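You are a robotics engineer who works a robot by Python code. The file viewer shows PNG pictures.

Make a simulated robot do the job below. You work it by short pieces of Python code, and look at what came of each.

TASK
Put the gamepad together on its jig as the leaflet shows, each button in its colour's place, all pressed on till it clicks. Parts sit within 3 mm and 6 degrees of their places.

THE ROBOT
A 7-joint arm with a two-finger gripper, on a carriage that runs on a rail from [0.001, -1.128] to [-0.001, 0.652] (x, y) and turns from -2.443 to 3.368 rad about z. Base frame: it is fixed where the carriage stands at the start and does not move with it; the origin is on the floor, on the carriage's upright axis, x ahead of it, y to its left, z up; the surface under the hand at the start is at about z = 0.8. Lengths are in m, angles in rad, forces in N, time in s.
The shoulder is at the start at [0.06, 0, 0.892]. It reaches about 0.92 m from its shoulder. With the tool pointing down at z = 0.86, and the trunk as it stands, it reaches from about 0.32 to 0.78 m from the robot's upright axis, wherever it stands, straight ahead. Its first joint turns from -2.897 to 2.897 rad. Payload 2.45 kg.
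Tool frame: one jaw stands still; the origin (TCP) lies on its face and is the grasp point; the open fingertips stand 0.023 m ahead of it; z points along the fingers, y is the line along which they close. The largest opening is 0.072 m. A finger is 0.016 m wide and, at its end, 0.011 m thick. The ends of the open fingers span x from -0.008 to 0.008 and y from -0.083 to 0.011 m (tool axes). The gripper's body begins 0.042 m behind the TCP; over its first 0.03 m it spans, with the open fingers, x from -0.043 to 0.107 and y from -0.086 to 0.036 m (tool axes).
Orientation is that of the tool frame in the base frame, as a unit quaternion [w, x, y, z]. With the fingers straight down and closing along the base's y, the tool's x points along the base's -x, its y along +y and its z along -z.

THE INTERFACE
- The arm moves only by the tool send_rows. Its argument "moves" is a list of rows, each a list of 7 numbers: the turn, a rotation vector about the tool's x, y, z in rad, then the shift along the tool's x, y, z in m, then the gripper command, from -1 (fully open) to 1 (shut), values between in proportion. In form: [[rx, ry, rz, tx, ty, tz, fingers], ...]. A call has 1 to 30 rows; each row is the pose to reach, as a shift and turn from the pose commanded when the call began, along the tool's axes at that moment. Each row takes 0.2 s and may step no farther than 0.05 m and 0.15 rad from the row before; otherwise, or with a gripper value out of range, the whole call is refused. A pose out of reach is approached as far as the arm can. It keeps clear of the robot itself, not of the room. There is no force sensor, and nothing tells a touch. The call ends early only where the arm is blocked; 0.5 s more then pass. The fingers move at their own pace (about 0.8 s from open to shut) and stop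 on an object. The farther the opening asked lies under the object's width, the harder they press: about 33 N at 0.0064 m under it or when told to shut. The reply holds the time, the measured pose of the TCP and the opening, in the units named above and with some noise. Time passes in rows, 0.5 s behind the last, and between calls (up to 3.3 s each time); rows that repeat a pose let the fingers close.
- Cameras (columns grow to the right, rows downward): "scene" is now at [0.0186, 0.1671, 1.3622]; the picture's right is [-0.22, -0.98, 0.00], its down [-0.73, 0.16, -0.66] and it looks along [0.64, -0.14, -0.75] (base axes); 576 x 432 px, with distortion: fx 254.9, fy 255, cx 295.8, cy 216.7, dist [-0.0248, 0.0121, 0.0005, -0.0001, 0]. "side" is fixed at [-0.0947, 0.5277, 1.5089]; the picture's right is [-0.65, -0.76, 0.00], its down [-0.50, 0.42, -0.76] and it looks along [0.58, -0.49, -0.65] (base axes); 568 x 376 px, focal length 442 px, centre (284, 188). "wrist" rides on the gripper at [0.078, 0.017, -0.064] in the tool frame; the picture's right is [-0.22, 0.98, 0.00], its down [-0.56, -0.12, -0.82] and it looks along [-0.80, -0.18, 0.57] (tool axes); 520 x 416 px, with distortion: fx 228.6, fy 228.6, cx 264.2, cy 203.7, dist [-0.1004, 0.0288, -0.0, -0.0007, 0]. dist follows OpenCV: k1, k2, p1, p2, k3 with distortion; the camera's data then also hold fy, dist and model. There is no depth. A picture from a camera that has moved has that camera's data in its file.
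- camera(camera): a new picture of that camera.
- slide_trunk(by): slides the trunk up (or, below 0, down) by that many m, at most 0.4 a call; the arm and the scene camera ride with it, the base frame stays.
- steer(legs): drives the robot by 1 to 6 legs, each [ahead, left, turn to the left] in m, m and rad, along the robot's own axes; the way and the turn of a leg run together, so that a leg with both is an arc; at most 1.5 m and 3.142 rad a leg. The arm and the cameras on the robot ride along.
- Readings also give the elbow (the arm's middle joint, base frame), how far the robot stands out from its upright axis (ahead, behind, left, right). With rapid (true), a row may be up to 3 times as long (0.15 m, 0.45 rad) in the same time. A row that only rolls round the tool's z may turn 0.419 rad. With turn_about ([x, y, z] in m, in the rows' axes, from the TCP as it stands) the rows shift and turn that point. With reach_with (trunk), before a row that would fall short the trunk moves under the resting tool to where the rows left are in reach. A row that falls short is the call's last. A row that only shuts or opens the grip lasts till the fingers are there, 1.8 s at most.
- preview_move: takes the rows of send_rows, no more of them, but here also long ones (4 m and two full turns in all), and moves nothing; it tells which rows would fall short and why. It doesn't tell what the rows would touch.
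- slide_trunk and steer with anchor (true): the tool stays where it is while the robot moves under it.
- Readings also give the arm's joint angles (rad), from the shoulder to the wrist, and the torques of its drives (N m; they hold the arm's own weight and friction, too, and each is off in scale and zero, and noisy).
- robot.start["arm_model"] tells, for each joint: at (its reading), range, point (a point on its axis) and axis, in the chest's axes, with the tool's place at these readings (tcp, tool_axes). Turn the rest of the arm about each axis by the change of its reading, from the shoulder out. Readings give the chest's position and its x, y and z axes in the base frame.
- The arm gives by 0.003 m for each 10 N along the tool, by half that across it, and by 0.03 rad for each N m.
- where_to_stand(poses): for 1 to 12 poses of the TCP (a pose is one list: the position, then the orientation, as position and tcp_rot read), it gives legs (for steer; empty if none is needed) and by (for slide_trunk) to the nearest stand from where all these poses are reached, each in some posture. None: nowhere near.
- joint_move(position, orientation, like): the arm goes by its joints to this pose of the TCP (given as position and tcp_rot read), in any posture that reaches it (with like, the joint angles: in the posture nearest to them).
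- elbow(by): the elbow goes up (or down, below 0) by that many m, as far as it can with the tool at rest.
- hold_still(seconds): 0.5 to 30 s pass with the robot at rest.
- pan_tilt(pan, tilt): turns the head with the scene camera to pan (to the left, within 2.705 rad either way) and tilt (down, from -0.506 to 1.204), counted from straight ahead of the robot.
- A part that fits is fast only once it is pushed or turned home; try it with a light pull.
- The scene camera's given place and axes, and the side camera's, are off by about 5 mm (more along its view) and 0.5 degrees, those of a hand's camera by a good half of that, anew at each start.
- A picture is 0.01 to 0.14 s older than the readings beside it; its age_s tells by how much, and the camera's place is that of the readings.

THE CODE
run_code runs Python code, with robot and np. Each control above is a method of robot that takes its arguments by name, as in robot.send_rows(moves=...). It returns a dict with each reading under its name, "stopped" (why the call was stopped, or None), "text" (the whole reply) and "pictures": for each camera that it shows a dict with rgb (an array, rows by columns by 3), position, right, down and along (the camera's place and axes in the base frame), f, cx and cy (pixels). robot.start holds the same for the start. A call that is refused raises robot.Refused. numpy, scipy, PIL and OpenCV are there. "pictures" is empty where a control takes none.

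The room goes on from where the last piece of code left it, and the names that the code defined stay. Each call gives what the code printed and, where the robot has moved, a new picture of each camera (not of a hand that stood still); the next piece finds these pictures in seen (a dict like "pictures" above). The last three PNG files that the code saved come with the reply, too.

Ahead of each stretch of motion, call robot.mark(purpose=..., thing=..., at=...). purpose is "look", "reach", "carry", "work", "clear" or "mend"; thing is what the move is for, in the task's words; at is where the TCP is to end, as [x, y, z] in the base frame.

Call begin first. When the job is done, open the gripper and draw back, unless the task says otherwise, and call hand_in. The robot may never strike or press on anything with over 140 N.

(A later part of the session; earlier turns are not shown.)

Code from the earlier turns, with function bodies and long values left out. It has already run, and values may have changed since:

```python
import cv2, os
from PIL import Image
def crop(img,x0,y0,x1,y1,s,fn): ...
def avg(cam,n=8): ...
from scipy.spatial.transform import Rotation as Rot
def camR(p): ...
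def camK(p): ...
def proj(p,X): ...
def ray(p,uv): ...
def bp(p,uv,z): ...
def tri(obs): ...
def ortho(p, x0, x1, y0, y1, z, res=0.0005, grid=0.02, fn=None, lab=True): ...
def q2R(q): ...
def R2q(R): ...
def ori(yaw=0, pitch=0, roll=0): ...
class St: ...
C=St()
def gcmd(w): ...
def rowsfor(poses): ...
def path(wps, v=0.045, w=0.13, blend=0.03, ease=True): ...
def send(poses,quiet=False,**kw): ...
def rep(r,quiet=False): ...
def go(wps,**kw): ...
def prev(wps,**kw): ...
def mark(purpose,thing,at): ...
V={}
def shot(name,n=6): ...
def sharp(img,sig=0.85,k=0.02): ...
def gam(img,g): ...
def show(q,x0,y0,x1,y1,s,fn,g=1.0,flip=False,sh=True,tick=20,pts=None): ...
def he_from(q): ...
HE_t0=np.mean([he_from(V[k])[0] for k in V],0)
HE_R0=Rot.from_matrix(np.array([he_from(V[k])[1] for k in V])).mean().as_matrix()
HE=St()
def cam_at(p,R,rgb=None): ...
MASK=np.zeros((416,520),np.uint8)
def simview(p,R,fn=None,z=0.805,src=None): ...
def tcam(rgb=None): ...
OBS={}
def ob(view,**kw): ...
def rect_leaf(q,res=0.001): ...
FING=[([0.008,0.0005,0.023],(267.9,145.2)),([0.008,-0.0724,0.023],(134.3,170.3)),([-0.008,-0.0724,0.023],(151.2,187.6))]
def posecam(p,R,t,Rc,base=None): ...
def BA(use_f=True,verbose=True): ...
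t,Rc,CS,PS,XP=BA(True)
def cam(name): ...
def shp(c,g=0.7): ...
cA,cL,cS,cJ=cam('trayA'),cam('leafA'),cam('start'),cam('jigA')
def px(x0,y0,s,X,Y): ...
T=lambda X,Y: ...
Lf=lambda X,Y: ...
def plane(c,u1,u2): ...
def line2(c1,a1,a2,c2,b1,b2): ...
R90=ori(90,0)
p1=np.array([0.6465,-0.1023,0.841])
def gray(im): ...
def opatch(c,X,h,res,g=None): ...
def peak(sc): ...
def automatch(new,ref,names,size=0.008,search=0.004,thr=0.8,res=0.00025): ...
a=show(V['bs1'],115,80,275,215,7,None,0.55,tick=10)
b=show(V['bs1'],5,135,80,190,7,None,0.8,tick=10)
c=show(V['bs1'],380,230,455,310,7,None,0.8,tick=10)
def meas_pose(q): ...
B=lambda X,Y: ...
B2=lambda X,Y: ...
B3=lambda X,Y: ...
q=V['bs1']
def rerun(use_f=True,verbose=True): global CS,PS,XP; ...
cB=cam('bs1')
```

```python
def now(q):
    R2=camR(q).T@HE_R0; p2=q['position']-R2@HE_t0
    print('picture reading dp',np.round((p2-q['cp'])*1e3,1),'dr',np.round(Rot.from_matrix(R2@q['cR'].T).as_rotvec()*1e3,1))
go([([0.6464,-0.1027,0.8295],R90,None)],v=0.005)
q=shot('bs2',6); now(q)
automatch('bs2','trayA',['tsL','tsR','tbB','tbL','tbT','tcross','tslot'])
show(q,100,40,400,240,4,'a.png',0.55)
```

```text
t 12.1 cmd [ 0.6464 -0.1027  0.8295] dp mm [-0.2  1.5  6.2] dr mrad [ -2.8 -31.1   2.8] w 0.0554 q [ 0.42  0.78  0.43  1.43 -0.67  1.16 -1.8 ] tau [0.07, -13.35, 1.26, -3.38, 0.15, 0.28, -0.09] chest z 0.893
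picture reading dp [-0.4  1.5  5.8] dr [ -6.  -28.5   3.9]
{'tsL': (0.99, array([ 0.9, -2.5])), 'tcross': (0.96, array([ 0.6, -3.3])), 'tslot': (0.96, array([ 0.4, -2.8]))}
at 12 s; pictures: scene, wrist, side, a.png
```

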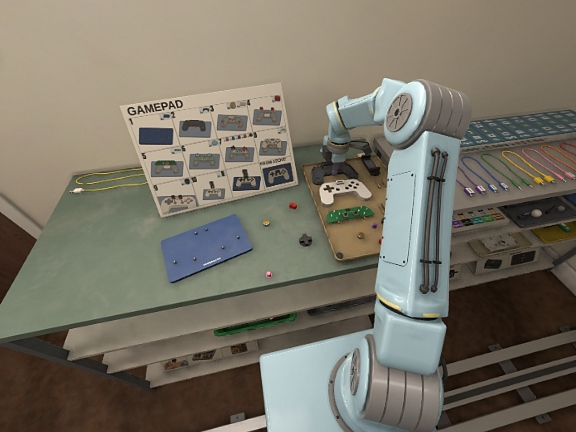

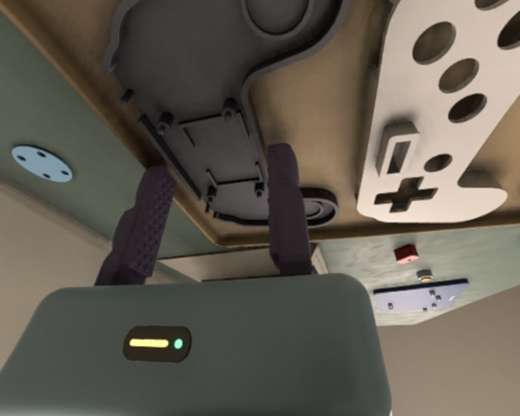

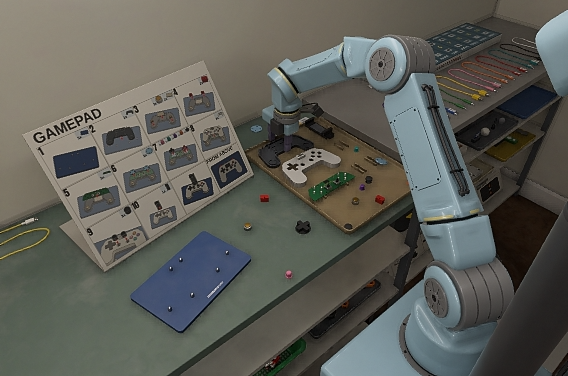

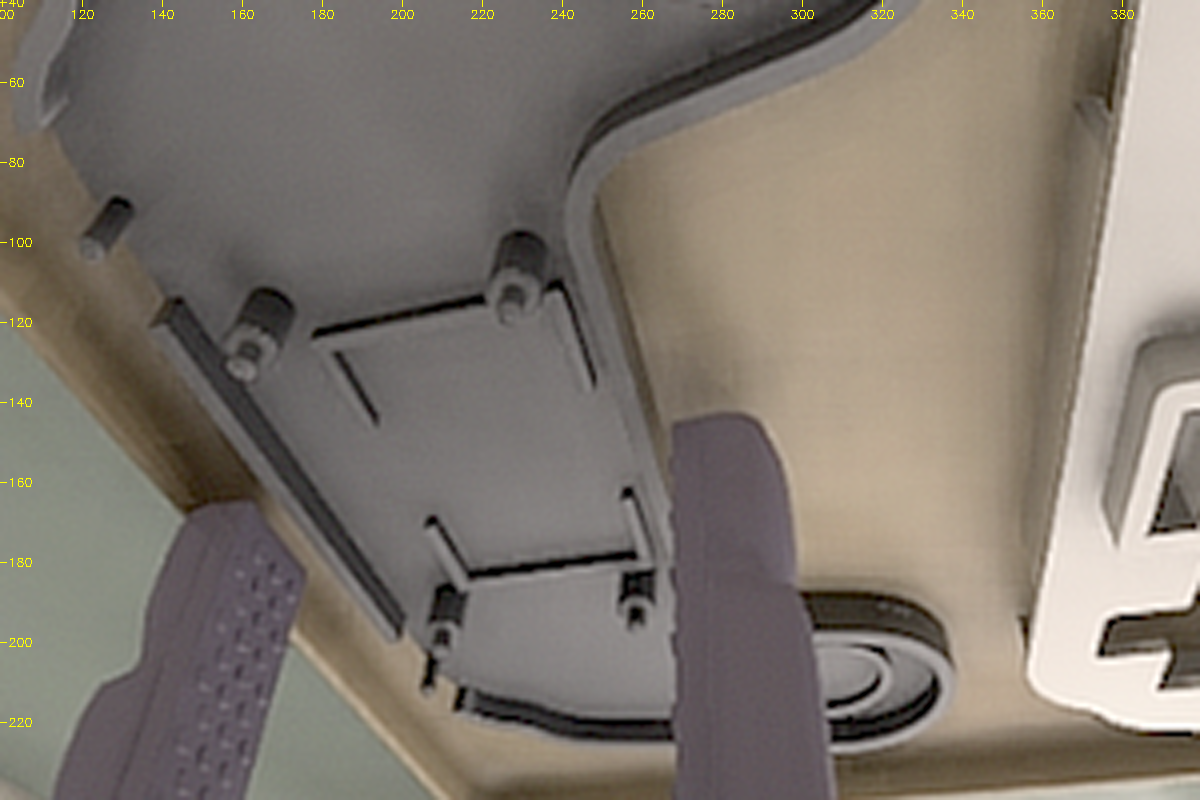

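```python
def meas_pose(q):
    R2=camR(q).T@HE_R0; p2=q['position']-R2@HE_t0
    free=q.get('free',np.linalg.norm(p2-q['cp'])<0.003 and Rot.from_matrix(R2@q['cR'].T).magnitude()<0.012)
    wc=1.3 if free else 0.0
    return (0.5*q['pm']+p2+wc*q['cp'])/(1.5+wc), Rot.from_matrix(np.array([q['Rm'],R2,q['cR']])).mean(weights=[0.6,1,0.3*wc+1e-9]).as_matrix()
for k in ['tsL','tcross','tslot']: OBS[k].pop('bs2',None)
automatch('bs2','bs1',['tsL','tsR','tbL','tcross','tslot'],size=0.006)
automatch('bs2','bs1',['pad1','pad2','pad3','pad4','postRR','postFR'],size=0.004,search=0.003)
rerun(verbose=False); print(PS['bs2'][0],Rot.from_matrix(PS['bs2'][1]@R90.T).as_rotvec())
p,R=PS['bs2']; print('moving tip inner/outer',p+R@np.array([0,-0.0554,0.023]),p+R@np.array([0,-0.0664,0.023]))
ims=[ortho(shp(cam(k),0.6),0.69,0.73,-0.16,-0.0,0.814,0.00012,0.005) for k in ['trayA','bs1','leafA']]
Image.fromarray(np.vstack(ims)).save('a.png')
print('rib gap',bp(cam('bs1'),np.array([B(915,372),B(982,556),B(541,440),B(645,612)]),0.808))
```

```text
{'tsL': (1.0, array([-1. ,  0.7])), 'tsR': (1.0, array([-1. ,  0.7])), 'tbL': (1.0, array([-0.9,  0.7])), 'tcross': (0.98, array([-0.9,  0.7])), 'tslot': (1.0, array([-0.9,  0.6]))}
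{'pad1': (0.99, array([-1.3,  0.7])), 'pad2': (0.99, array([-1.5,  0.6])), 'pad3': (0.99, array([-1.5,  0.7])), 'postRR': (0.95, array([-1.4,  0.6])), 'postFR': (0.96, array([-1.2,  0.5]))}
[ 0.6467 -0.1017  0.8355] [-0.0051 -0.03    0.0032]
moving tip inner/outer [ 0.7028 -0.1016  0.8142] [ 0.7138 -0.1016  0.8145]
rib gap [[ 0.6564 -0.1121  0.808 ]
 [ 0.6562 -0.0937  0.808 ]
 [ 0.6852 -0.1126  0.808 ]
 [ 0.6851 -0.0938  0.808 ]]
at 12 s; pictures: a.png
```

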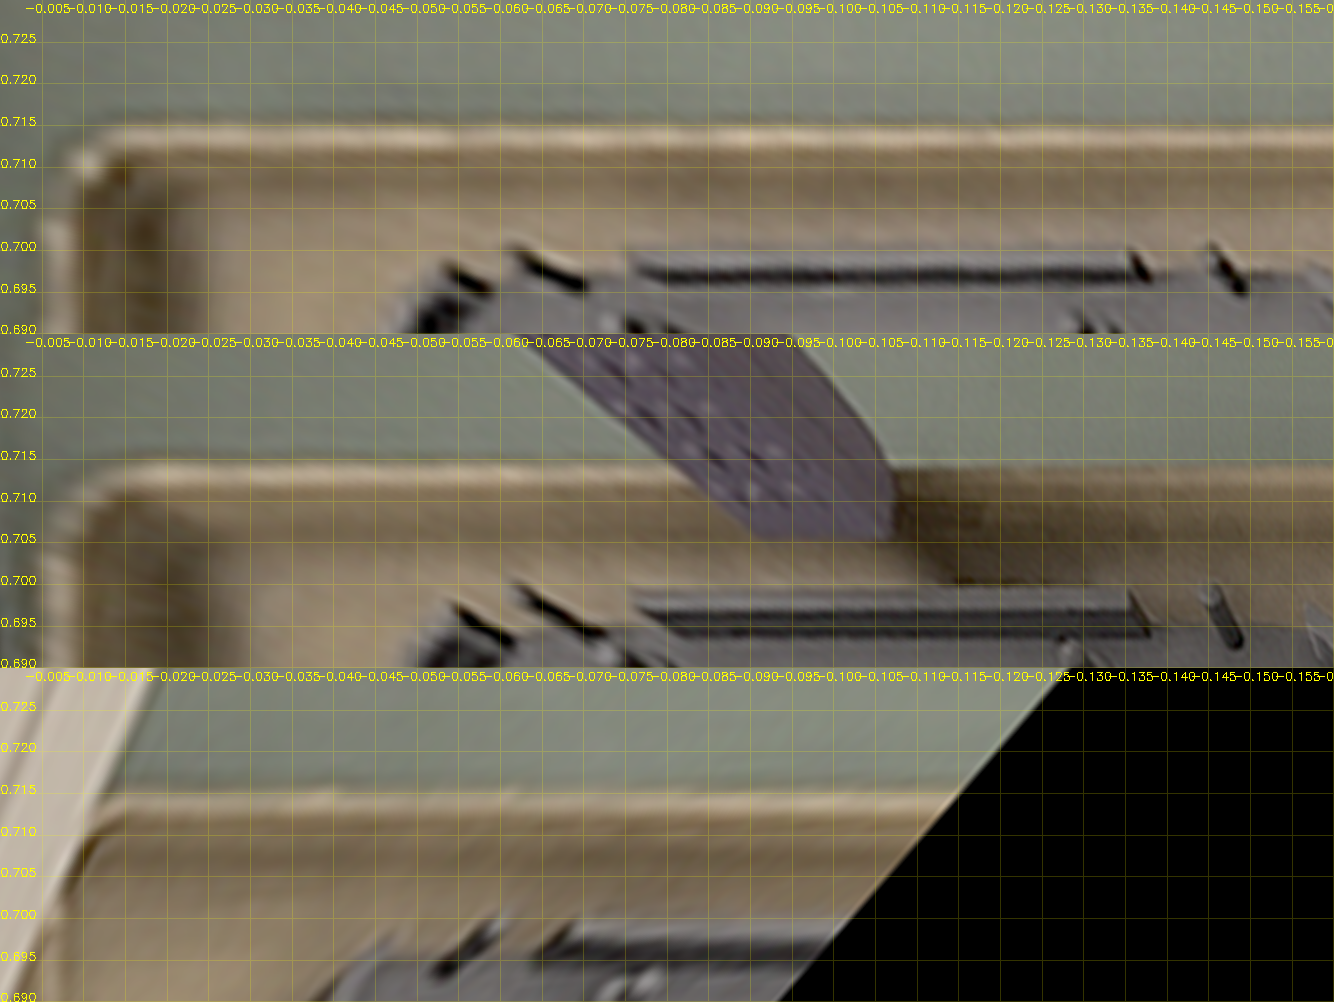

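```python
def rowsabs(lst,R=None,g=None):
    return [(np.array(p[:3],float),C.R if R is None else R,(C.g if g is None else g) if len(p)<4 else p[3]) for p in lst]
mark('mend','bottom shell',[0.643,-0.1027,0.837])
y=-0.1029
send(rowsabs([[0.6460,y,0.8385],[0.6420,y,0.8380],[0.6420,y,0.8335],[0.6420,y,0.8320],[0.6390,y,0.8320],[0.6362,y,0.8320],[0.6362,y,0.8345],[0.6385,y,0.8372],[0.6428,y,0.8372]]))
q=shot('bs3',6); now(q)
automatch('bs3','bs1',['tsL','tsR','tbL','tcross','tslot'],size=0.006)
automatch('bs3','bs1',['pad1','pad2','pad3'],size=0.004,search=0.003)
rerun(verbose=False); print(PS['bs3'][0])
ortho(shp(cam('bs3'),0.55),0.60,0.73,-0.18,-0.02,0.811,0.00015,0.005,'a.png');
```

```text
t 14.4 cmd [ 0.6428 -0.1029  0.8372] dp mm [-0.3 -0.8 -1.1] dr mrad [-5.7 -2.8  2.8] w 0.0555 q [ 0.42  0.77  0.42  1.43 -0.67  1.19 -1.82] tau [0.23, -19.62, 2.27, -8.0, -0.07, -0.06, -0.15] chest z 0.8914
picture reading dp [-1.3  1.1 -1.8] dr [-2.1  1.5  3.5]
{'tsL': (0.99, array([-0.2,  0.6])), 'tsR': (0.99, array([-0.2,  0.4])), 'tbL': (0.99, array([-0.1,  0.3])), 'tcross': (0.99, array([-0.2,  0.7])), 'tslot': (1.0, array([-0.1, -0.2]))}
{'pad1': (0.99, array([0.4, 0.3])), 'pad2': (0.99, array([0.3, 0.4])), 'pad3': (0.99, array([0.3, 0.3]))}
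[ 0.6423 -0.1028  0.8363]
at 14 s; pictures: scene, wrist, side, a.png
```

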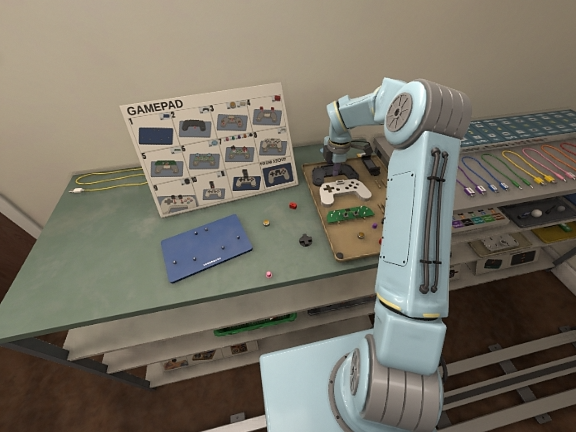

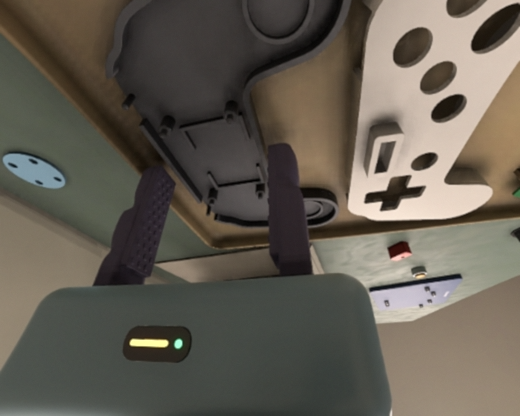

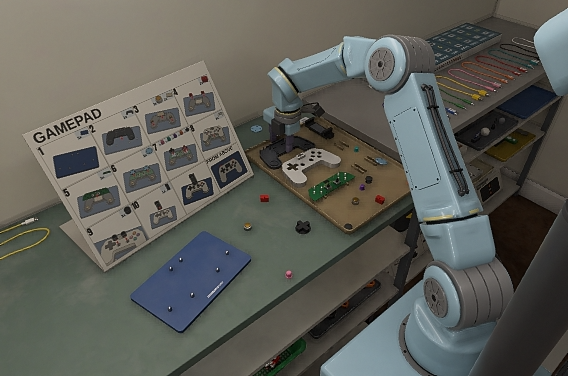

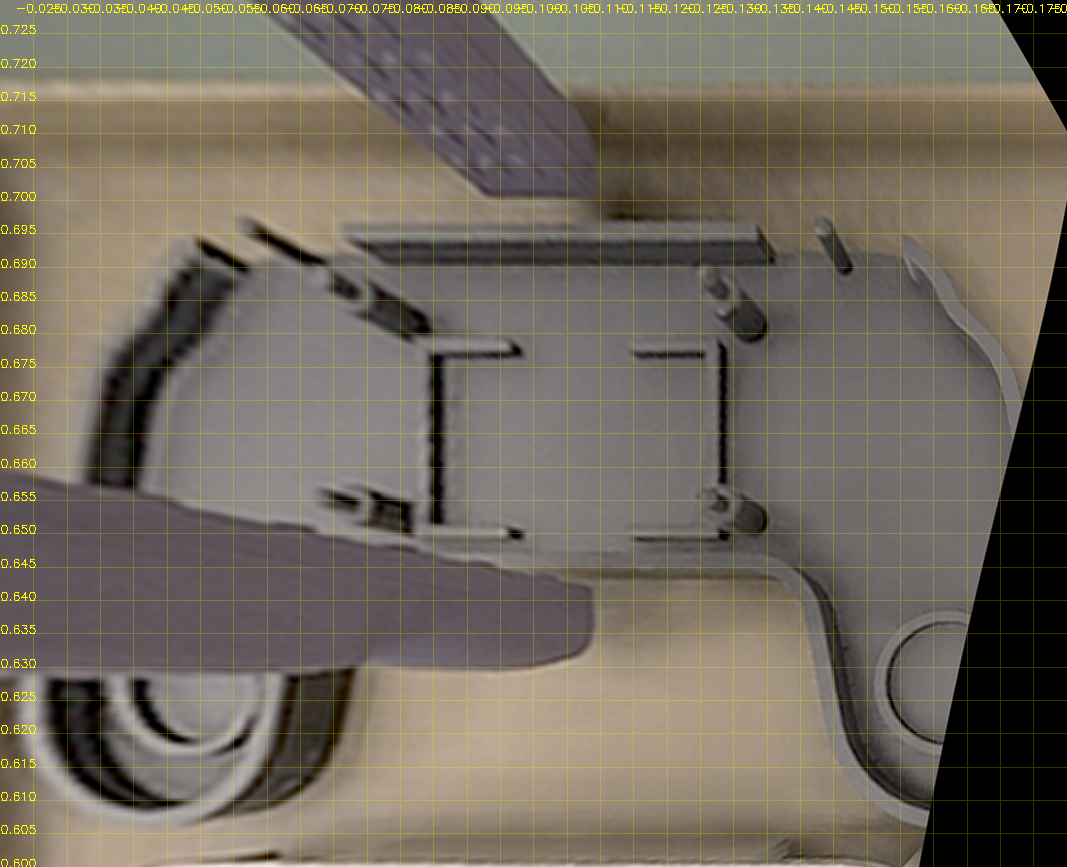

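```python
mark('reach','bottom shell',[0.6432,y,0.8292])
send(rowsabs([[0.6432,y,0.8335],[0.6432,y,0.8292],[0.6432,y,0.8292,1.0]]))
q=shot('bs4',6); now(q)
show(q,100,0,400,240,4,'a.png',0.55)
```

```text
t 16.0 cmd [ 0.6432 -0.1029  0.8292] dp mm [ 0.9  0.3 -0.4] dr mrad [-4.2 -1.4  1.4] w 0.0510 q [ 0.42  0.78  0.42  1.43 -0.67  1.18 -1.81] tau [0.71, -19.85, 2.56, -7.94, 0.02, -0.1, -0.15] chest z 0.8914
picture reading dp [-1.1  1.3 -0.5] dr [-2.2  1.7  1.7]
at 16 s; pictures: scene, wrist, side, a.png
```

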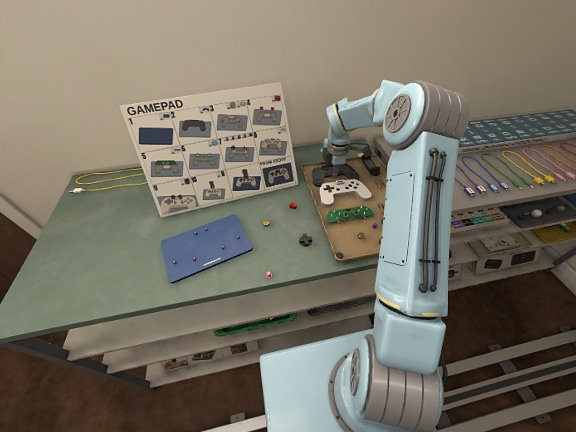

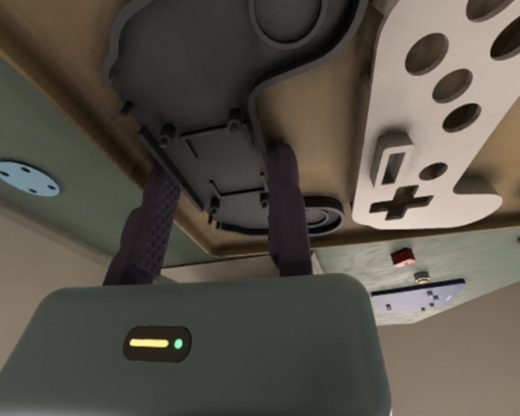

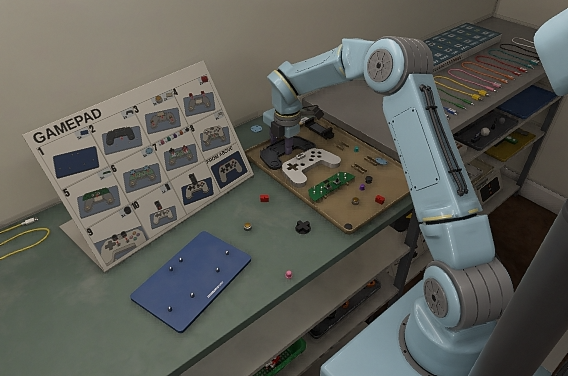

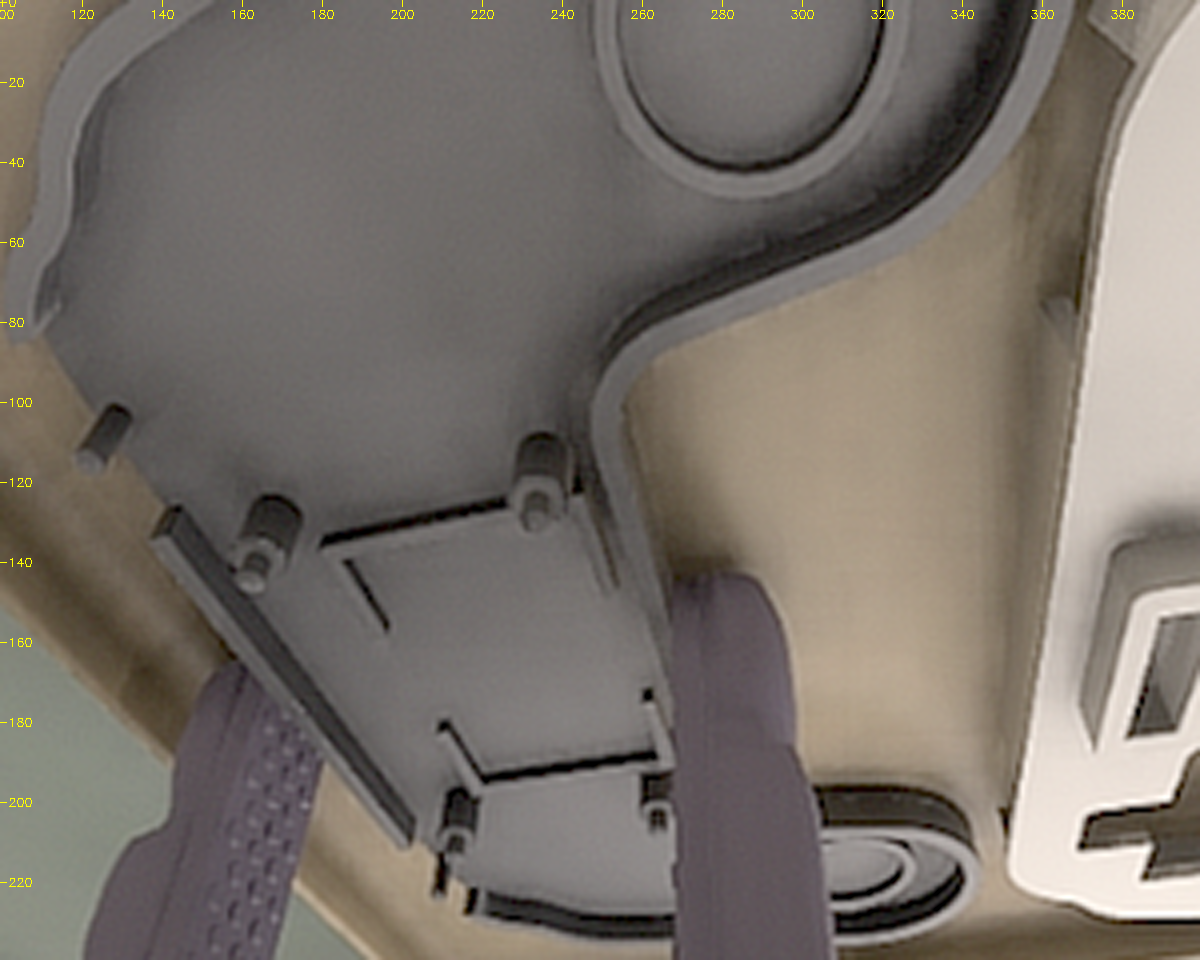

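```python
cJ=cam('jigA')
J=lambda X,Y:px(90,0,4,X,Y)
pj={'RO':J(411,171),'RI':J(574,438),'BR':J(252,626),'BL':J(313,733),'LI':J(670,762),'LO':J(662,909)}
pb={'RO':B3(1462,777),'RI':B3(1505,809),'LI':B3(1477,864),'LO':B3(1415,900)}
for k in pj:
    print(k,bp(cJ,pj[k],0.809),*(tri([(cJ,pj[k]),(cam('bs1'),pb[k])]) if k in pb else ()))
ims=[ortho(shp(cam(k),0.8),0.34,0.56,0.18,0.45,0.805,0.0004,0.02) for k in ['jigA','side']]
Image.fromarray(np.hstack(ims)).save('a.png')
# rectified FROM ABOVE drawing
c=shp(cam('leafA'),0.8); Lp=np.array([XP[k] for k in XP if k[0]=='L']); L0=Lp.mean(0); n_=np.linalg.svd(Lp-L0)[2][2]; n_*=np.sign(n_[2]); eu2=np.cross([0,0,1],n_); eu2/=np.linalg.norm(eu2); ev2=np.cross(n_,eu2); print(n_,eu2,L0)
def leafrect(c,a0,a1,b0,b1,res):
    A,Bq=np.meshgrid(np.arange(a0,a1,res),np.arange(b1,b0,-res)); uv=proj(c,L0+A[...,None]*eu2+Bq[...,None]*ev2).astype(np.float32)
    return cv2.remap(c['rgb'],uv[...,0],uv[...,1],cv2.INTER_CUBIC)
Image.fromarray(leafrect(c,0.06,0.19,-0.135,-0.05,0.0001)).save('b.png')
```

```text
RO [0.4516 0.2273 0.809 ] [0.4515 0.2273 0.8098] [array([-0.23,  0.13]), array([ 0.09, -0.05])]
RI [0.427  0.2678 0.809 ] [0.4268 0.2675 0.8096] [array([ 0.22, -0.12]), array([-0.1 ,  0.05])]
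BR [0.4974 0.3107 0.809 ]
BL [0.4898 0.3379 0.809 ]
LI [0.4074 0.3387 0.809 ] [0.4073 0.3384 0.8093] [array([ 0.19, -0.11]), array([-0.09,  0.05])]
LO [0.4079 0.3868 0.809 ] [0.408  0.3862 0.8096] [array([-0.06,  0.04]), array([ 0.03, -0.02])]
[-0.8595 -0.1123  0.4986] [ 0.1296 -0.9916  0.    ] [0.6709 0.2503 0.9303]
at 16 s; pictures: a.png, b.png
```

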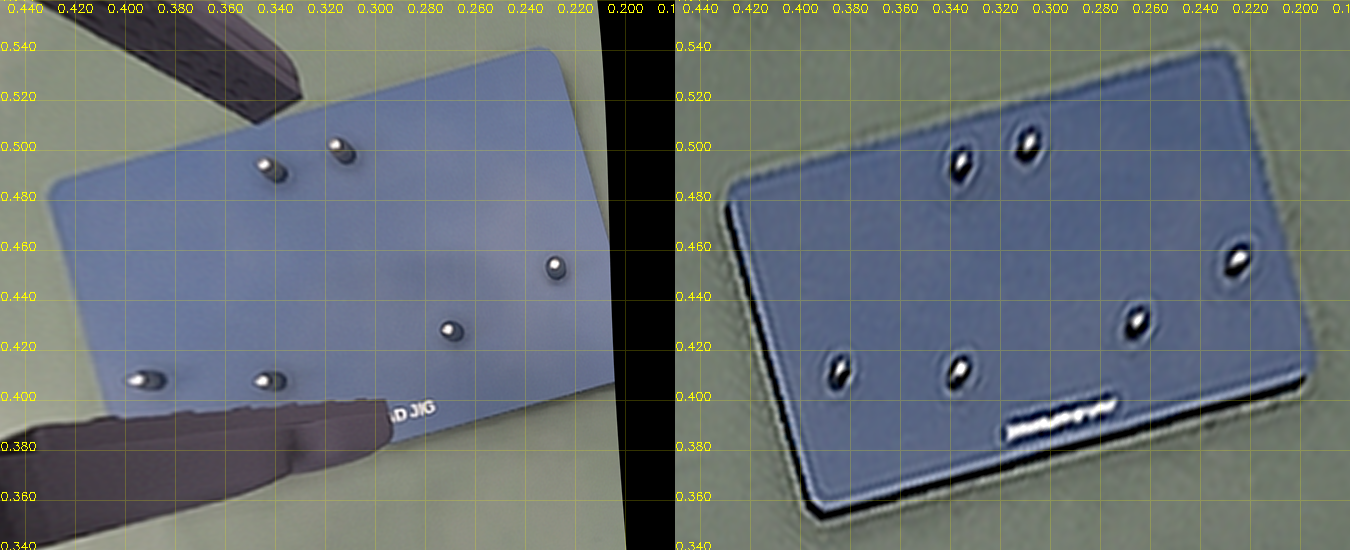

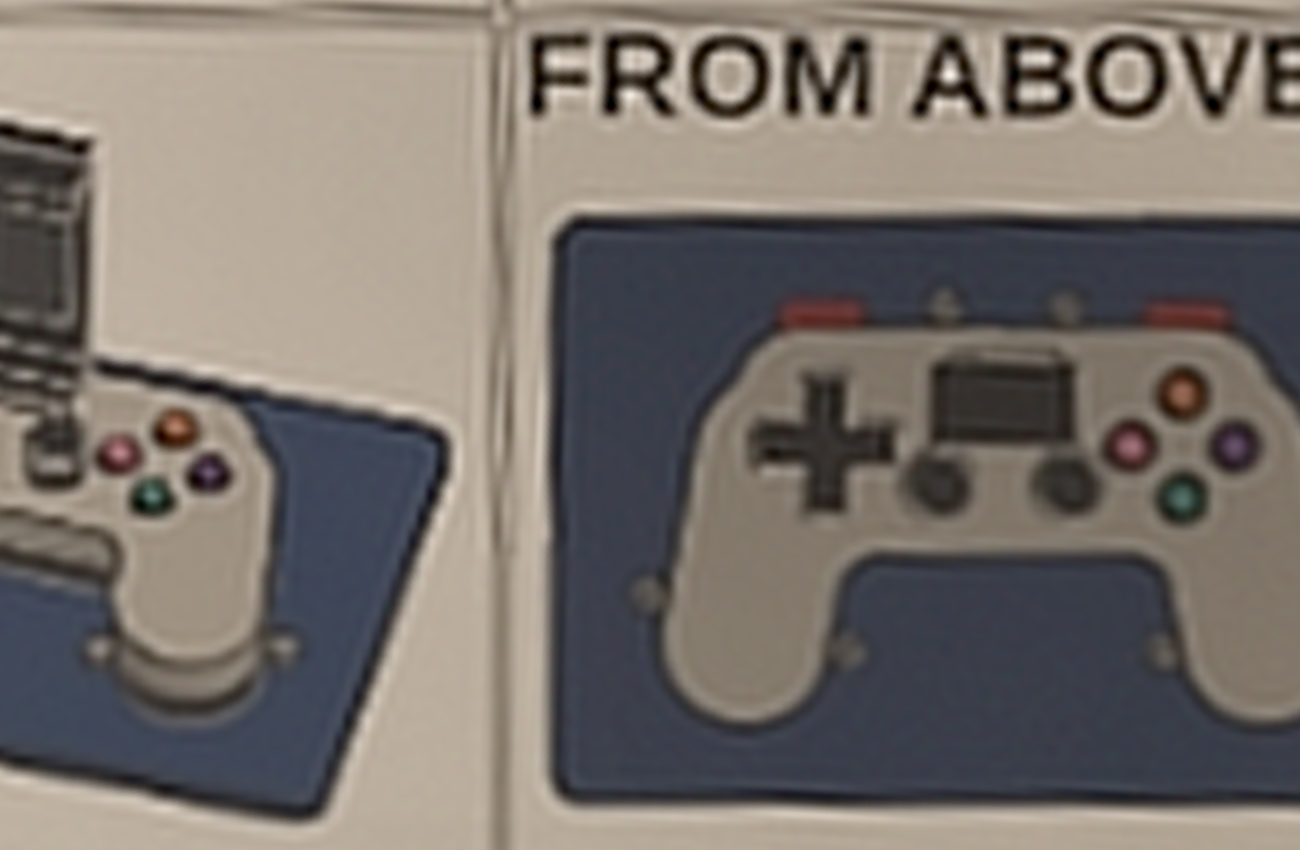

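```python
G=St(); G.o=np.array([0.4641,0.3159]); G.yaw=15.33
def gp(b,a,z):
    # b: toward the gamepad's rear (mm), a: to its left (mm)
    c,s=np.cos(np.radians(G.yaw)),np.sin(np.radians(G.yaw)); b=np.asarray(b,float);a=np.asarray(a,float)
    return np.stack([G.o[0]+(c*b-s*a)*1e-3,G.o[1]+(s*b+c*a)*1e-3,z+0*b],-1)
def ginv(X):
    c,s=np.cos(np.radians(G.yaw)),np.sin(np.radians(G.yaw)); X=np.asarray(X); d=(X[...,:2]-G.o)*1e3
    return np.stack([c*d[...,0]+s*d[...,1],-s*d[...,0]+c*d[...,1],X[...,2]*1e3],-1)
RG=ori(90+G.yaw)
ph=gp(-25.6,0,0.847)
mark('carry','bottom shell',gp(-25.6,0,0.8315))
go([([0.6425,y,0.868],None,None),([0.52,-0.03,0.885],ori(95),None),(gp(-25.6,-15,0.878),RG,None),(ph,RG,None)],blend=0.04,v=0.04)
q=shot('bs5',6); now(q)
show(q,80,0,420,260,4,'a.png',0.6)
```

```text
t 19.5 cmd [0.4394 0.3091 0.847 ] dp mm [ 0.5 -0.1  1.2] dr mrad [ 3.6 -5.2  3.4] w 0.0510 q [-0.26  0.57  0.6   1.84 -0.68  0.99 -1.05] tau [1.22, -15.89, 2.98, -6.88, -0.01, -0.18, -0.02] chest z 0.8911
picture reading dp [-1.5 -0.3  0.8] dr [ 3.2 -2.8  2.8]
at 19 s; pictures: scene, wrist, side, a.png
```

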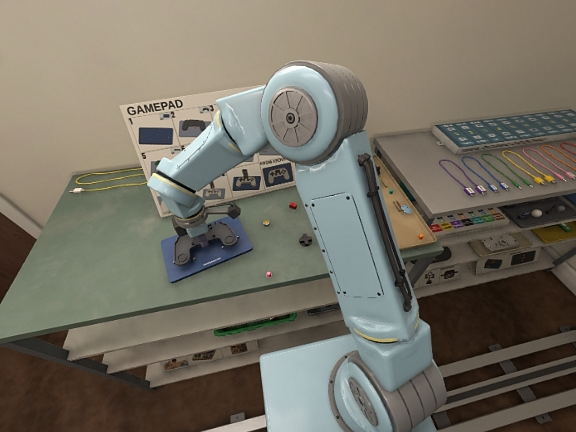

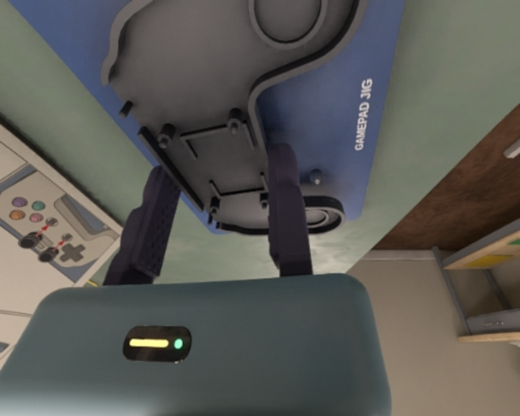

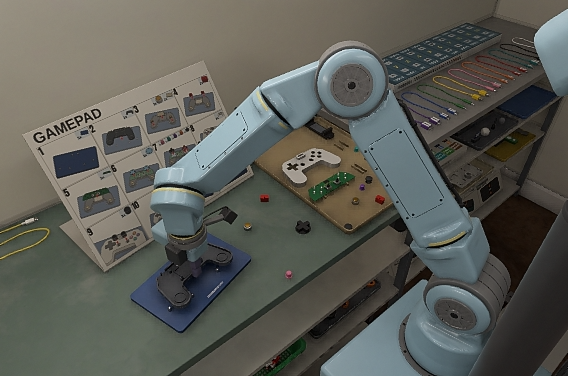

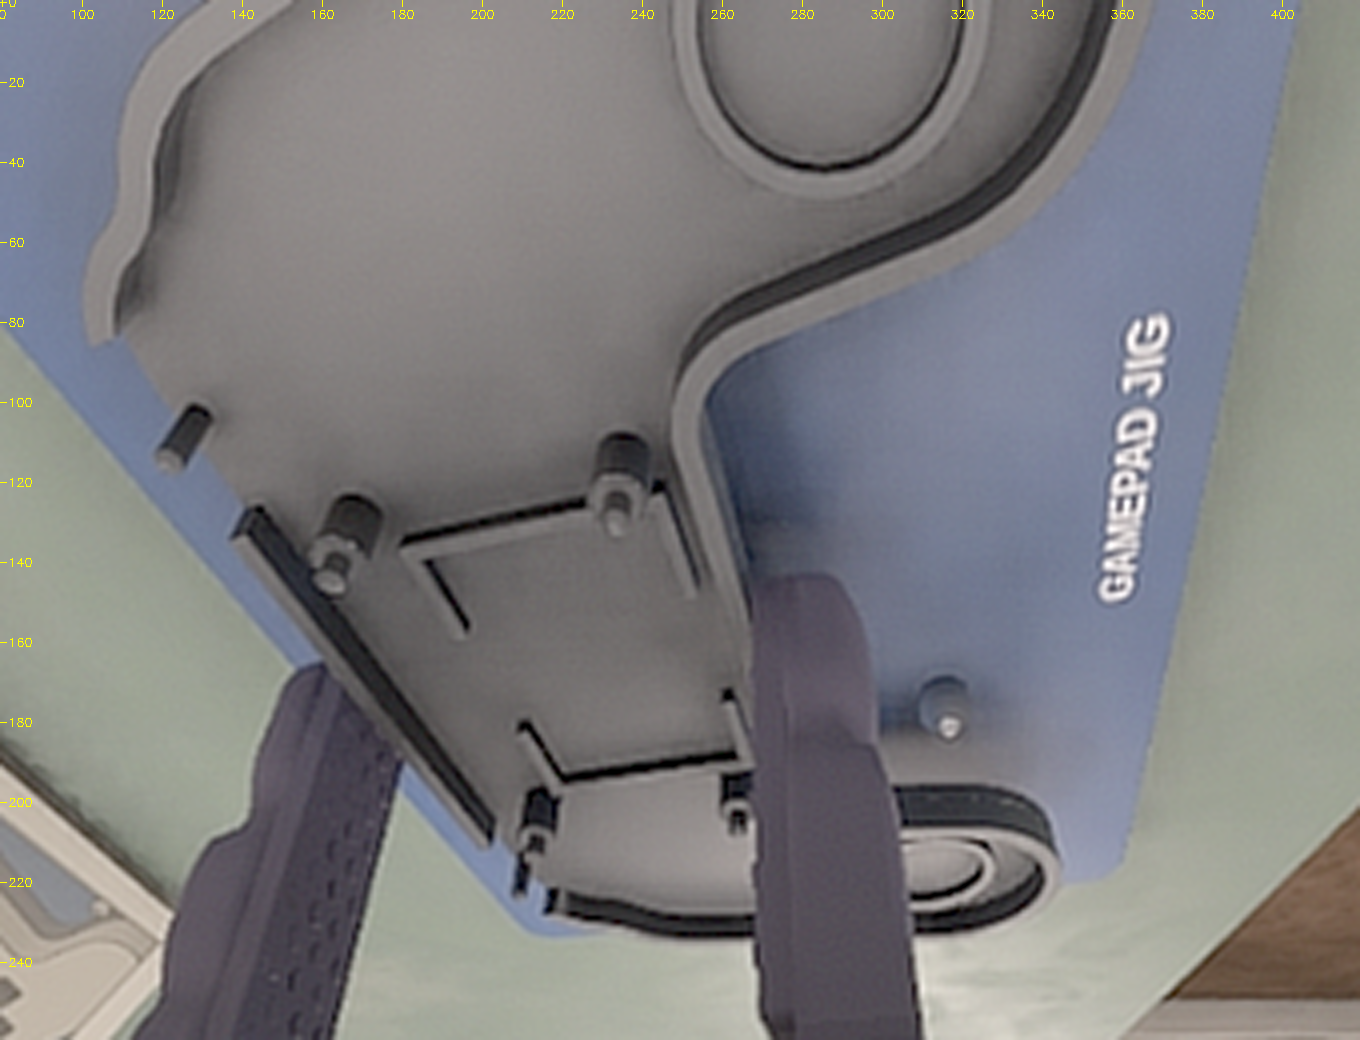

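```python
cJ=cam('jigA')
ob('jigA',jtxt=(273.5,128.0),jLI=pj['LI'],jRO=pj['RO'],jRI=pj['RI'],jLO=pj['LO']); ob('bs1',jLI=pb['LI'],jRO=pb['RO'],jRI=pb['RI'],jLO=pb['LO'])
XP['jtxt']=bp(cJ,OBS['jtxt']['jigA'],0.805)
automatch('bs5','jigA',['jtxt'],size=0.006,search=0.003)
ob('bs5',jLI=px(80,0,4,945,708))
# leaflet points seen from the side: match on the leaflet plane
def leafmatch(new,ref='leafA',size=0.011,search=0.004,res=0.0005,thr=0.85):
    cn,cr=cam(new),cam(ref); h=int(size/res); s=int(search/res); n=0
    gn,gr=gray(cn['rgb']),gray(cr['rgb']); bad=cv2.dilate(MASK,np.ones((9,9)))
    for k in [k for k in XP if k[0]=='L' and ref in OBS[k]]:
        X=XP[k]
        def pt(c,g,h):
            a=np.arange(-h,h+1)*res; A,Bq=np.meshgrid(a,a,indexing='ij'); W=X+A[...,None]*ev2+Bq[...,None]*eu2; uv=proj(c,W).astype(np.float32)
            d=(X-c['position']); ok=uv.min()>0 and uv[...,0].max()<519 and uv[...,1].max()<415 and d@c['along']/np.linalg.norm(d)>0.55
            return cv2.remap(g,uv[...,0],uv[...,1],cv2.INTER_CUBIC),ok
        Tm,ok=pt(cr,gr,h); I,ok2=pt(cn,gn,h+s)
        if not(ok and ok2): continue
        i,j,v=peak(cv2.matchTemplate(I,Tm,cv2.TM_CCOEFF_NORMED))
        if v>thr: OBS[k][new]=proj(cn,X+(i-s)*res*ev2+(j-s)*res*eu2); n+=1
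    print(new,'leaf matches',n)
leafmatch('bs5'); leafmatch('jigA')
automatch('bs4','bs1',['tsL','tsR','tbL','tcross','tslot'],size=0.006)
automatch('bs4','bs1',['pad1','pad2','pad3'],size=0.004,search=0.003)
rerun()
for k in XP:
    if k[0]=='j': print(k,XP[k],ginv(XP[k]))
cJ=cam('jigA')
for k in pj: print(k,ginv(bp(cJ,pj[k],0.8095)))
p5,R5=PS['bs5']; p4,R4=PS['bs4']; print('tcp',ginv(p5),np.degrees(Rot.from_matrix(R5@RG.T).as_rotvec()),p4,np.degrees(Rot.from_matrix(R4@R90.T).as_rotvec()))
S5=lambda X,Y:px(80,0,4,X,Y)
c4=cam('bs4')
for nm,uv,z in [('tpinR',S5(170,461),0.8131),('tpinL',S5(519,897),0.8131),('postRR',S5(329,581),0.8162),('postRL',S5(533,857),0.8162),('wallR',S5(233,541),0.811),('wallL',S5(485,851),0.811),('pockRR',S5(400,552),0.808),('pockRL',S5(562,790),0.808)]:
    X=bp(c4,uv,z); Xt=R4.T@(X-p4); print(nm,X,'tool',Xt*1e3,'G',ginv(p5+R5@Xt))
```

```text
{'jtxt': (0.95, array([-1.4, -0.4]))}
bs5 leaf matches 0
jigA leaf matches 1
{'tsL': (0.99, array([-0.6,  0.4])), 'tsR': (0.99, array([-0.5,  0.2])), 'tbL': (0.99, array([-0.4,  0. ])), 'tcross': (0.96, array([-0.4,  0.5])), 'tslot': (0.99, array([-0.4, -0. ]))}
{'pad1': (0.99, array([ 0.7, -0. ])), 'pad2': (0.99, array([0.7, 0.1])), 'pad3': (0.99, array([0.8, 0.2]))}
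HE [-0.9958 -2.1609  4.7693 -0.0141 -0.4401 -2.6136] +- [0.3053 0.2725 0.4242 1.5661 1.2665 1.1645] finger res [-0.9 -0.2  0.4 -0.5  0.9  0.3  0.4 -0.6  1.3  1.2 -1.3 -1.1  1.6]
bs1 [-0.5 -0.1 -0.   0.2 -0.3  0.3] rms 0.15 20 []
bs2 [ 0.6 -0.5  0.2 -0.  -0.7 -0.3] rms 0.09 10 []
bs3 [-0.  -0.2 -0.  -0.4  0.2  0.2] rms 0.17 8 []
bs4 [ 0.1  0.2 -0.3 -0.1  0.3  0.4] rms 0.08 8 []
bs5 [ 0.1  0.2 -0.1 -0.  -0.1 -0.2] rms 0.09 2 []
jigA [-0.2  0.1  0.2  0.3 -0.5  1.3] rms 0.10 6 []
leafA [-0.8 -0.   0.   1.1  0.8 -0.9] rms 0.07 51 []
leafB [ 0.3  0.  -0.4 -0.1  0.5 -1.2] rms 0.07 41 []
scene [ 5.6 -2.9 -7.1 -0.8  3.8  2.6] rms 0.07 60 []
side [ 3.4  1.5 -1.2 -0.  -3.4  3.4] rms 0.06 46 []
start [ 0.3  0.1 -0.   0.6 -0.3 -0.2] rms 0.11 52 []
trayA [-0.   0.2  0.4  0.6 -0.6 -0.1] rms 0.12 22 []
jtxt [0.397  0.2801 0.8074] [-74.1509 -16.8051 807.3525]
jLI [0.4073 0.338  0.8099] [-48.9929  36.3092 809.8668]
jRO [0.4513 0.2271 0.81  ] [-35.852  -82.2577 809.964 ]
jRI [0.4268 0.2672 0.8099] [-48.8431 -37.0871 809.9063]
jLO [0.4078 0.3856 0.8099] [-35.8308  82.1455 809.8642]
RO [-35.7476 -82.2681 809.5   ]
RI [-48.6938 -36.9642 809.5   ]
BR [ 30.1865 -14.186  809.5   ]
BL [ 30.0792  13.9627 809.5   ]
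LI [-48.8795  36.4482 809.5   ]
LO [-35.7642  82.4775 809.5   ]
tcp [-25.8765   0.1659 847.4221] [ 0.1524 -0.1769  0.1304] [ 0.6431 -0.1022  0.8287] [-0.1423  0.0436  0.0937]
tpinR [ 0.6924 -0.1443  0.8131] tool [ 42.1236 -49.2204  15.6189] G [ 23.4969 -41.8182 831.911 ]
tpinL [ 0.6928 -0.0596  0.8131] tool [-42.5698 -49.7305  15.4083] G [ 23.8131  42.8757 832.2713]
postRR [ 0.6832 -0.1292  0.8162] tool [ 27.0869 -40.0228  12.4886] G [ 14.2536 -26.808  835.0336]
postRL [ 0.6832 -0.0751  0.8162] tool [-27.0641 -40.1363  12.3541] G [ 14.2432  27.3428 835.2631]
wallR [ 0.6942 -0.1331  0.811 ] tool [ 30.9908 -51.0423  17.6899] G [ 25.3011 -30.6777 829.8662]
wallL [ 0.6939 -0.0709  0.811 ] tool [-31.2271 -50.846   17.5356] G [ 24.9624  31.5392 830.1284]
pockRR [ 0.6791 -0.1253  0.808 ] tool [ 23.1129 -36.0013  20.6819] G [ 10.2532 -22.8288 826.8326]
pockRL [ 0.6777 -0.0797  0.808 ] tool [-22.4985 -34.66    20.5696] G [  8.8075  22.7792 827.0195]
at 19 s; pictures: none, as the robot has not moved
```

```python
def pose_only(name,names,ref,**kw):
    automatch(name,ref,names,**kw)
send(rowsabs([gp(-25.3,-0.4,z) for z in (0.842,0.838,0.835,0.833)]))
mark('work','bottom shell',gp(-25.3,-0.4,0.832))
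send(rowsabs([gp(-25.3,-0.4,z) for z in (0.830,0.8275)]))
q=shot('bs6',6); now(q)
show(q,80,0,420,260,4,'a.png',0.6)
```

```text
t 20.5 cmd [0.4398 0.3088 0.833 ] dp mm [-1.4 -0.1  0.8] dr mrad [ 0.4 -2.8  3.4] w 0.0510 q [-0.26  0.6   0.58  1.85 -0.69  0.96 -1.02] tau [2.13, -14.51, 1.67, -7.07, -0.24, -0.33, -0.1] chest z 0.8912
t 21.1 cmd [0.4398 0.3088 0.8275] dp mm [-1.4 -0.1  6.2] dr mrad [ 0.4 -2.8  3.4] w 0.0510 q [-0.26  0.6   0.58  1.85 -0.69  0.96 -1.02] tau [1.39, -10.71, 0.13, -4.59, -0.28, -0.52, -0.11] chest z 0.8913
picture reading dp [-2.   0.4  5.4] dr [0.7 1.3 2.8]
at 21 s; pictures: scene, wrist, side, a.png
```

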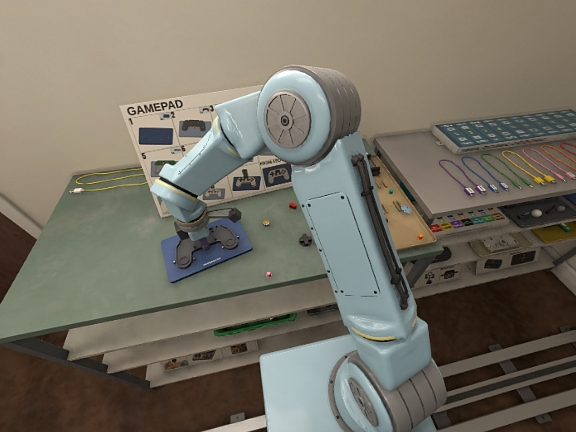

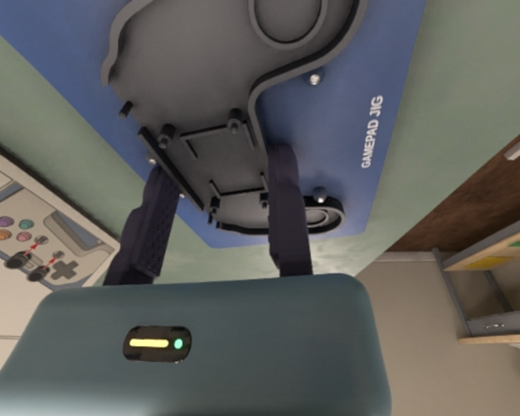

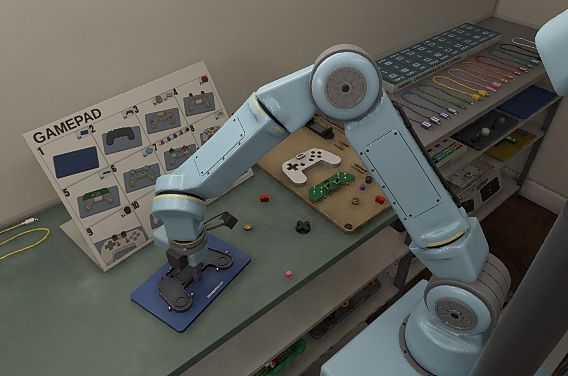

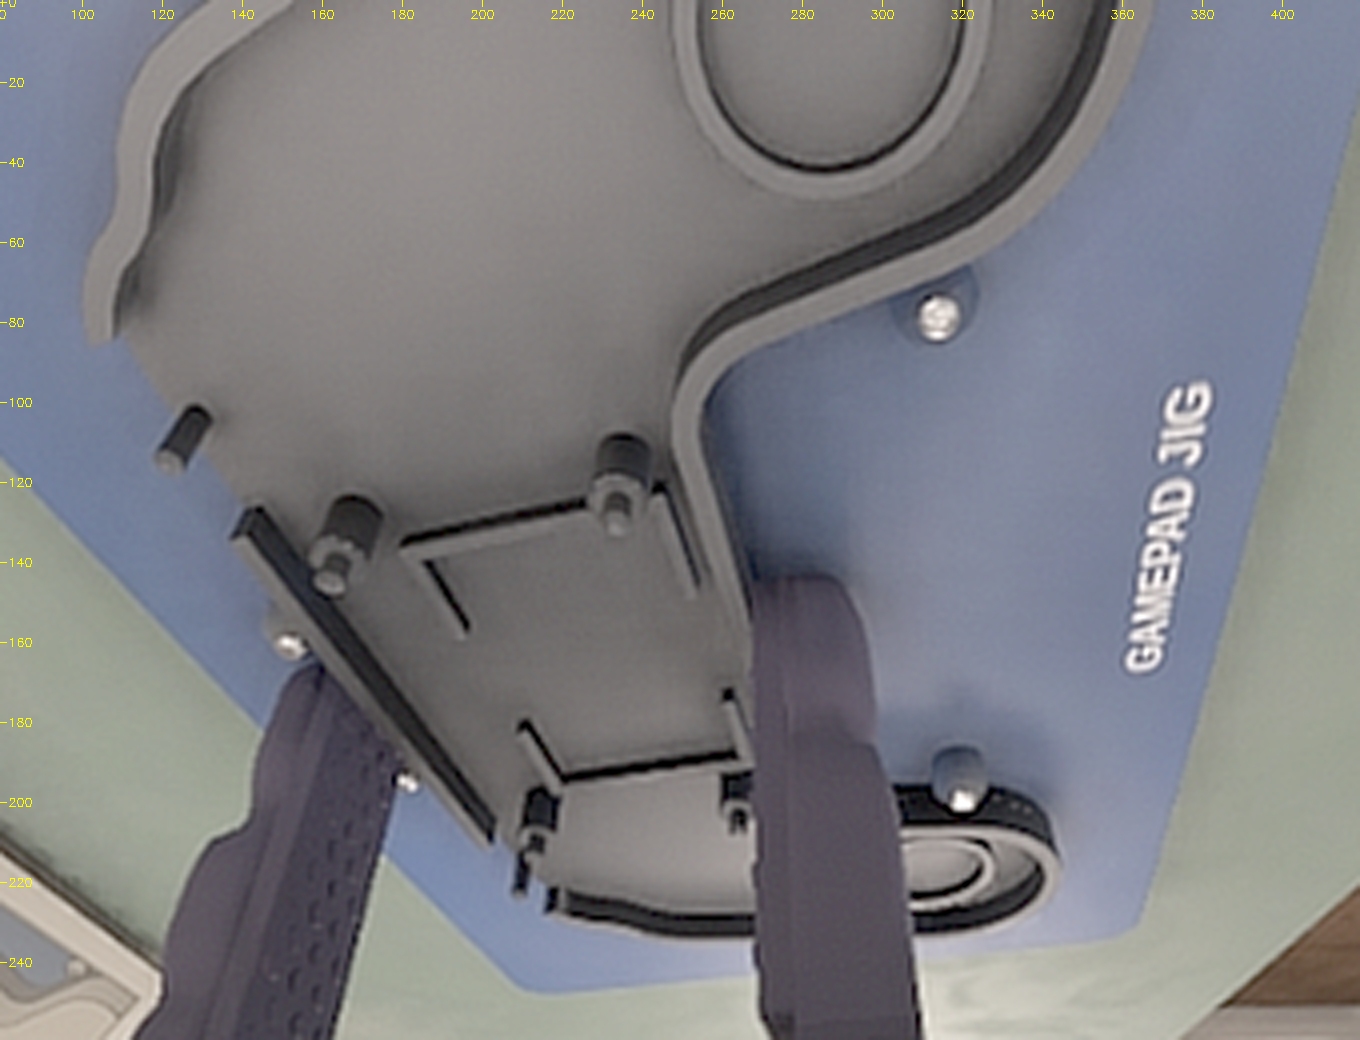

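```python
c5=cam('bs5')
for i,uv in enumerate([(361.5,113),(358.5,141)]):
    k='jt%d'%i; ob('bs5',**{k:uv}); XP[k]=bp(c5,np.array(uv),0.807)
automatch('bs6','bs5',['jtxt','jt0','jt1'],size=0.006,search=0.003)
ob('bs6',jLI=S5(960,779),jRI=S5(935,300))
# far leaflet corner points tie the two views' rotation
def kltadd(new,ref,pts,prefix,guess):
    g0,g1=[cv2.cvtColor(V[k]['rgb'],cv2.COLOR_RGB2GRAY) for k in (ref,new)]
    p0=np.array(pts,np.float32).reshape(-1,1,2); p1=np.array(guess,np.float32).reshape(-1,1,2)
    p1,st,er=cv2.calcOpticalFlowPyrLK(g0,g1,p0,p1,winSize=(15,15),maxLevel=1,flags=cv2.OPTFLOW_USE_INITIAL_FLOW)
    for i in range(len(p0)): OBS[prefix+str(i)]={ref:p0[i,0].astype(float),new:p1[i,0].astype(float)}
rerun(verbose=False)
for k in XP:
    if k[0]=='j': print(k,ginv(XP[k]),{v:np.round(proj(cam(v),XP[k])-uv,1) for v,uv in OBS[k].items()})
p6,R6=PS['bs6']; print('tcp',ginv(p6),np.degrees(Rot.from_matrix(R6@RG.T).as_rotvec()))
c6=cam('bs6')
print('left handle inner wall: top',ginv(bp(c6,S5(925,826),0.8157)),'bottom',ginv(bp(c6,S5(915,784),0.807)))
c=shp(c6,0.6)
def gortho(c,b0,b1,a0,a1,z,res=0.15,grid=5,fn=None,lab=10):
    bs=np.arange(b1,b0,-res); As=np.arange(a1,a0,-res); Bq,A=np.meshgrid(bs,As,indexing='ij')
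    uv=proj(c,gp(Bq,A,z)).astype(np.float32); im=cv2.remap(c['rgb'],uv[...,0],uv[...,1],cv2.INTER_CUBIC)
    if grid:
        ov=im.copy()
        for b in np.arange(np.ceil(b0/grid)*grid,b1,grid):
            i=int(round((b1-b)/res)); cv2.line(ov,(0,i),(im.shape[1],i),(255,255,0),1)
        for a in np.arange(np.ceil(a0/grid)*grid,a1,grid):
            j=int(round((a1-a)/res)); cv2.line(ov,(j,0),(j,im.shape[0]),(255,255,0),1)
        im=cv2.addWeighted(im,0.82,ov,0.18,0)
        for b in np.arange(np.ceil(b0/lab)*lab,b1,lab): cv2.putText(im,'%g'%b,(0,int(round((b1-b)/res))+4),0,0.4,(255,255,0),1)
        for a in np.arange(np.ceil(a0/lab)*lab,a1,lab): cv2.putText(im,'%g'%a,(int(round((a1-a)/res))-8,12),0,0.4,(255,255,0),1)
    if fn: Image.fromarray(im).save(fn)
    return im
gortho(c,-70,40,-75,95,0.8157,0.13,fn='a.png');
```

```text
{'jtxt': (0.99, array([-1.4, -0.3])), 'jt0': (0.99, array([-1.4, -0.2])), 'jt1': (0.99, array([-1.5, -0.2]))}
jtxt [-74.6572 -16.9275 807.3937] {'jigA': array([ 0.1, -0.5]), 'bs5': array([-0. ,  0.1]), 'bs6': array([-0. ,  0.1])}
jLI [-49.603   35.9673 810.3117] {'jigA': array([ 0.1, -0. ]), 'bs1': array([-0.1,  0.1]), 'bs5': array([ 0.2, -0.1]), 'bs6': array([-0.2,  0.1])}
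jRO [-36.364  -82.1637 810.4033] {'jigA': array([-0.1,  0. ]), 'bs1': array([ 0.2, -0.1])}
jRI [-49.4831 -37.0419 810.7676] {'jigA': array([0.2, 0.2]), 'bs1': array([0. , 0.3]), 'bs6': array([-0.1, -0.1])}
jLO [-36.5029  81.6663 810.5229] {'jigA': array([-0.1,  0. ]), 'bs1': array([ 0.1, -0.1])}
jt0 [-74.5714  -3.9186 806.8452] {'bs5': array([-0.,  0.]), 'bs6': array([ 0., -0.])}
jt1 [-74.9738  14.6784 806.6257] {'bs5': array([ 0., -0.]), 'bs6': array([-0.,  0.])}
tcp [-26.0344   0.1742 833.0929] [ 0.0466 -0.0284  0.164 ]
left handle inner wall: top [-43.6328  39.3975 815.7   ] bottom [-43.0264  40.2715 807.    ]
at 21 s; pictures: a.png
```

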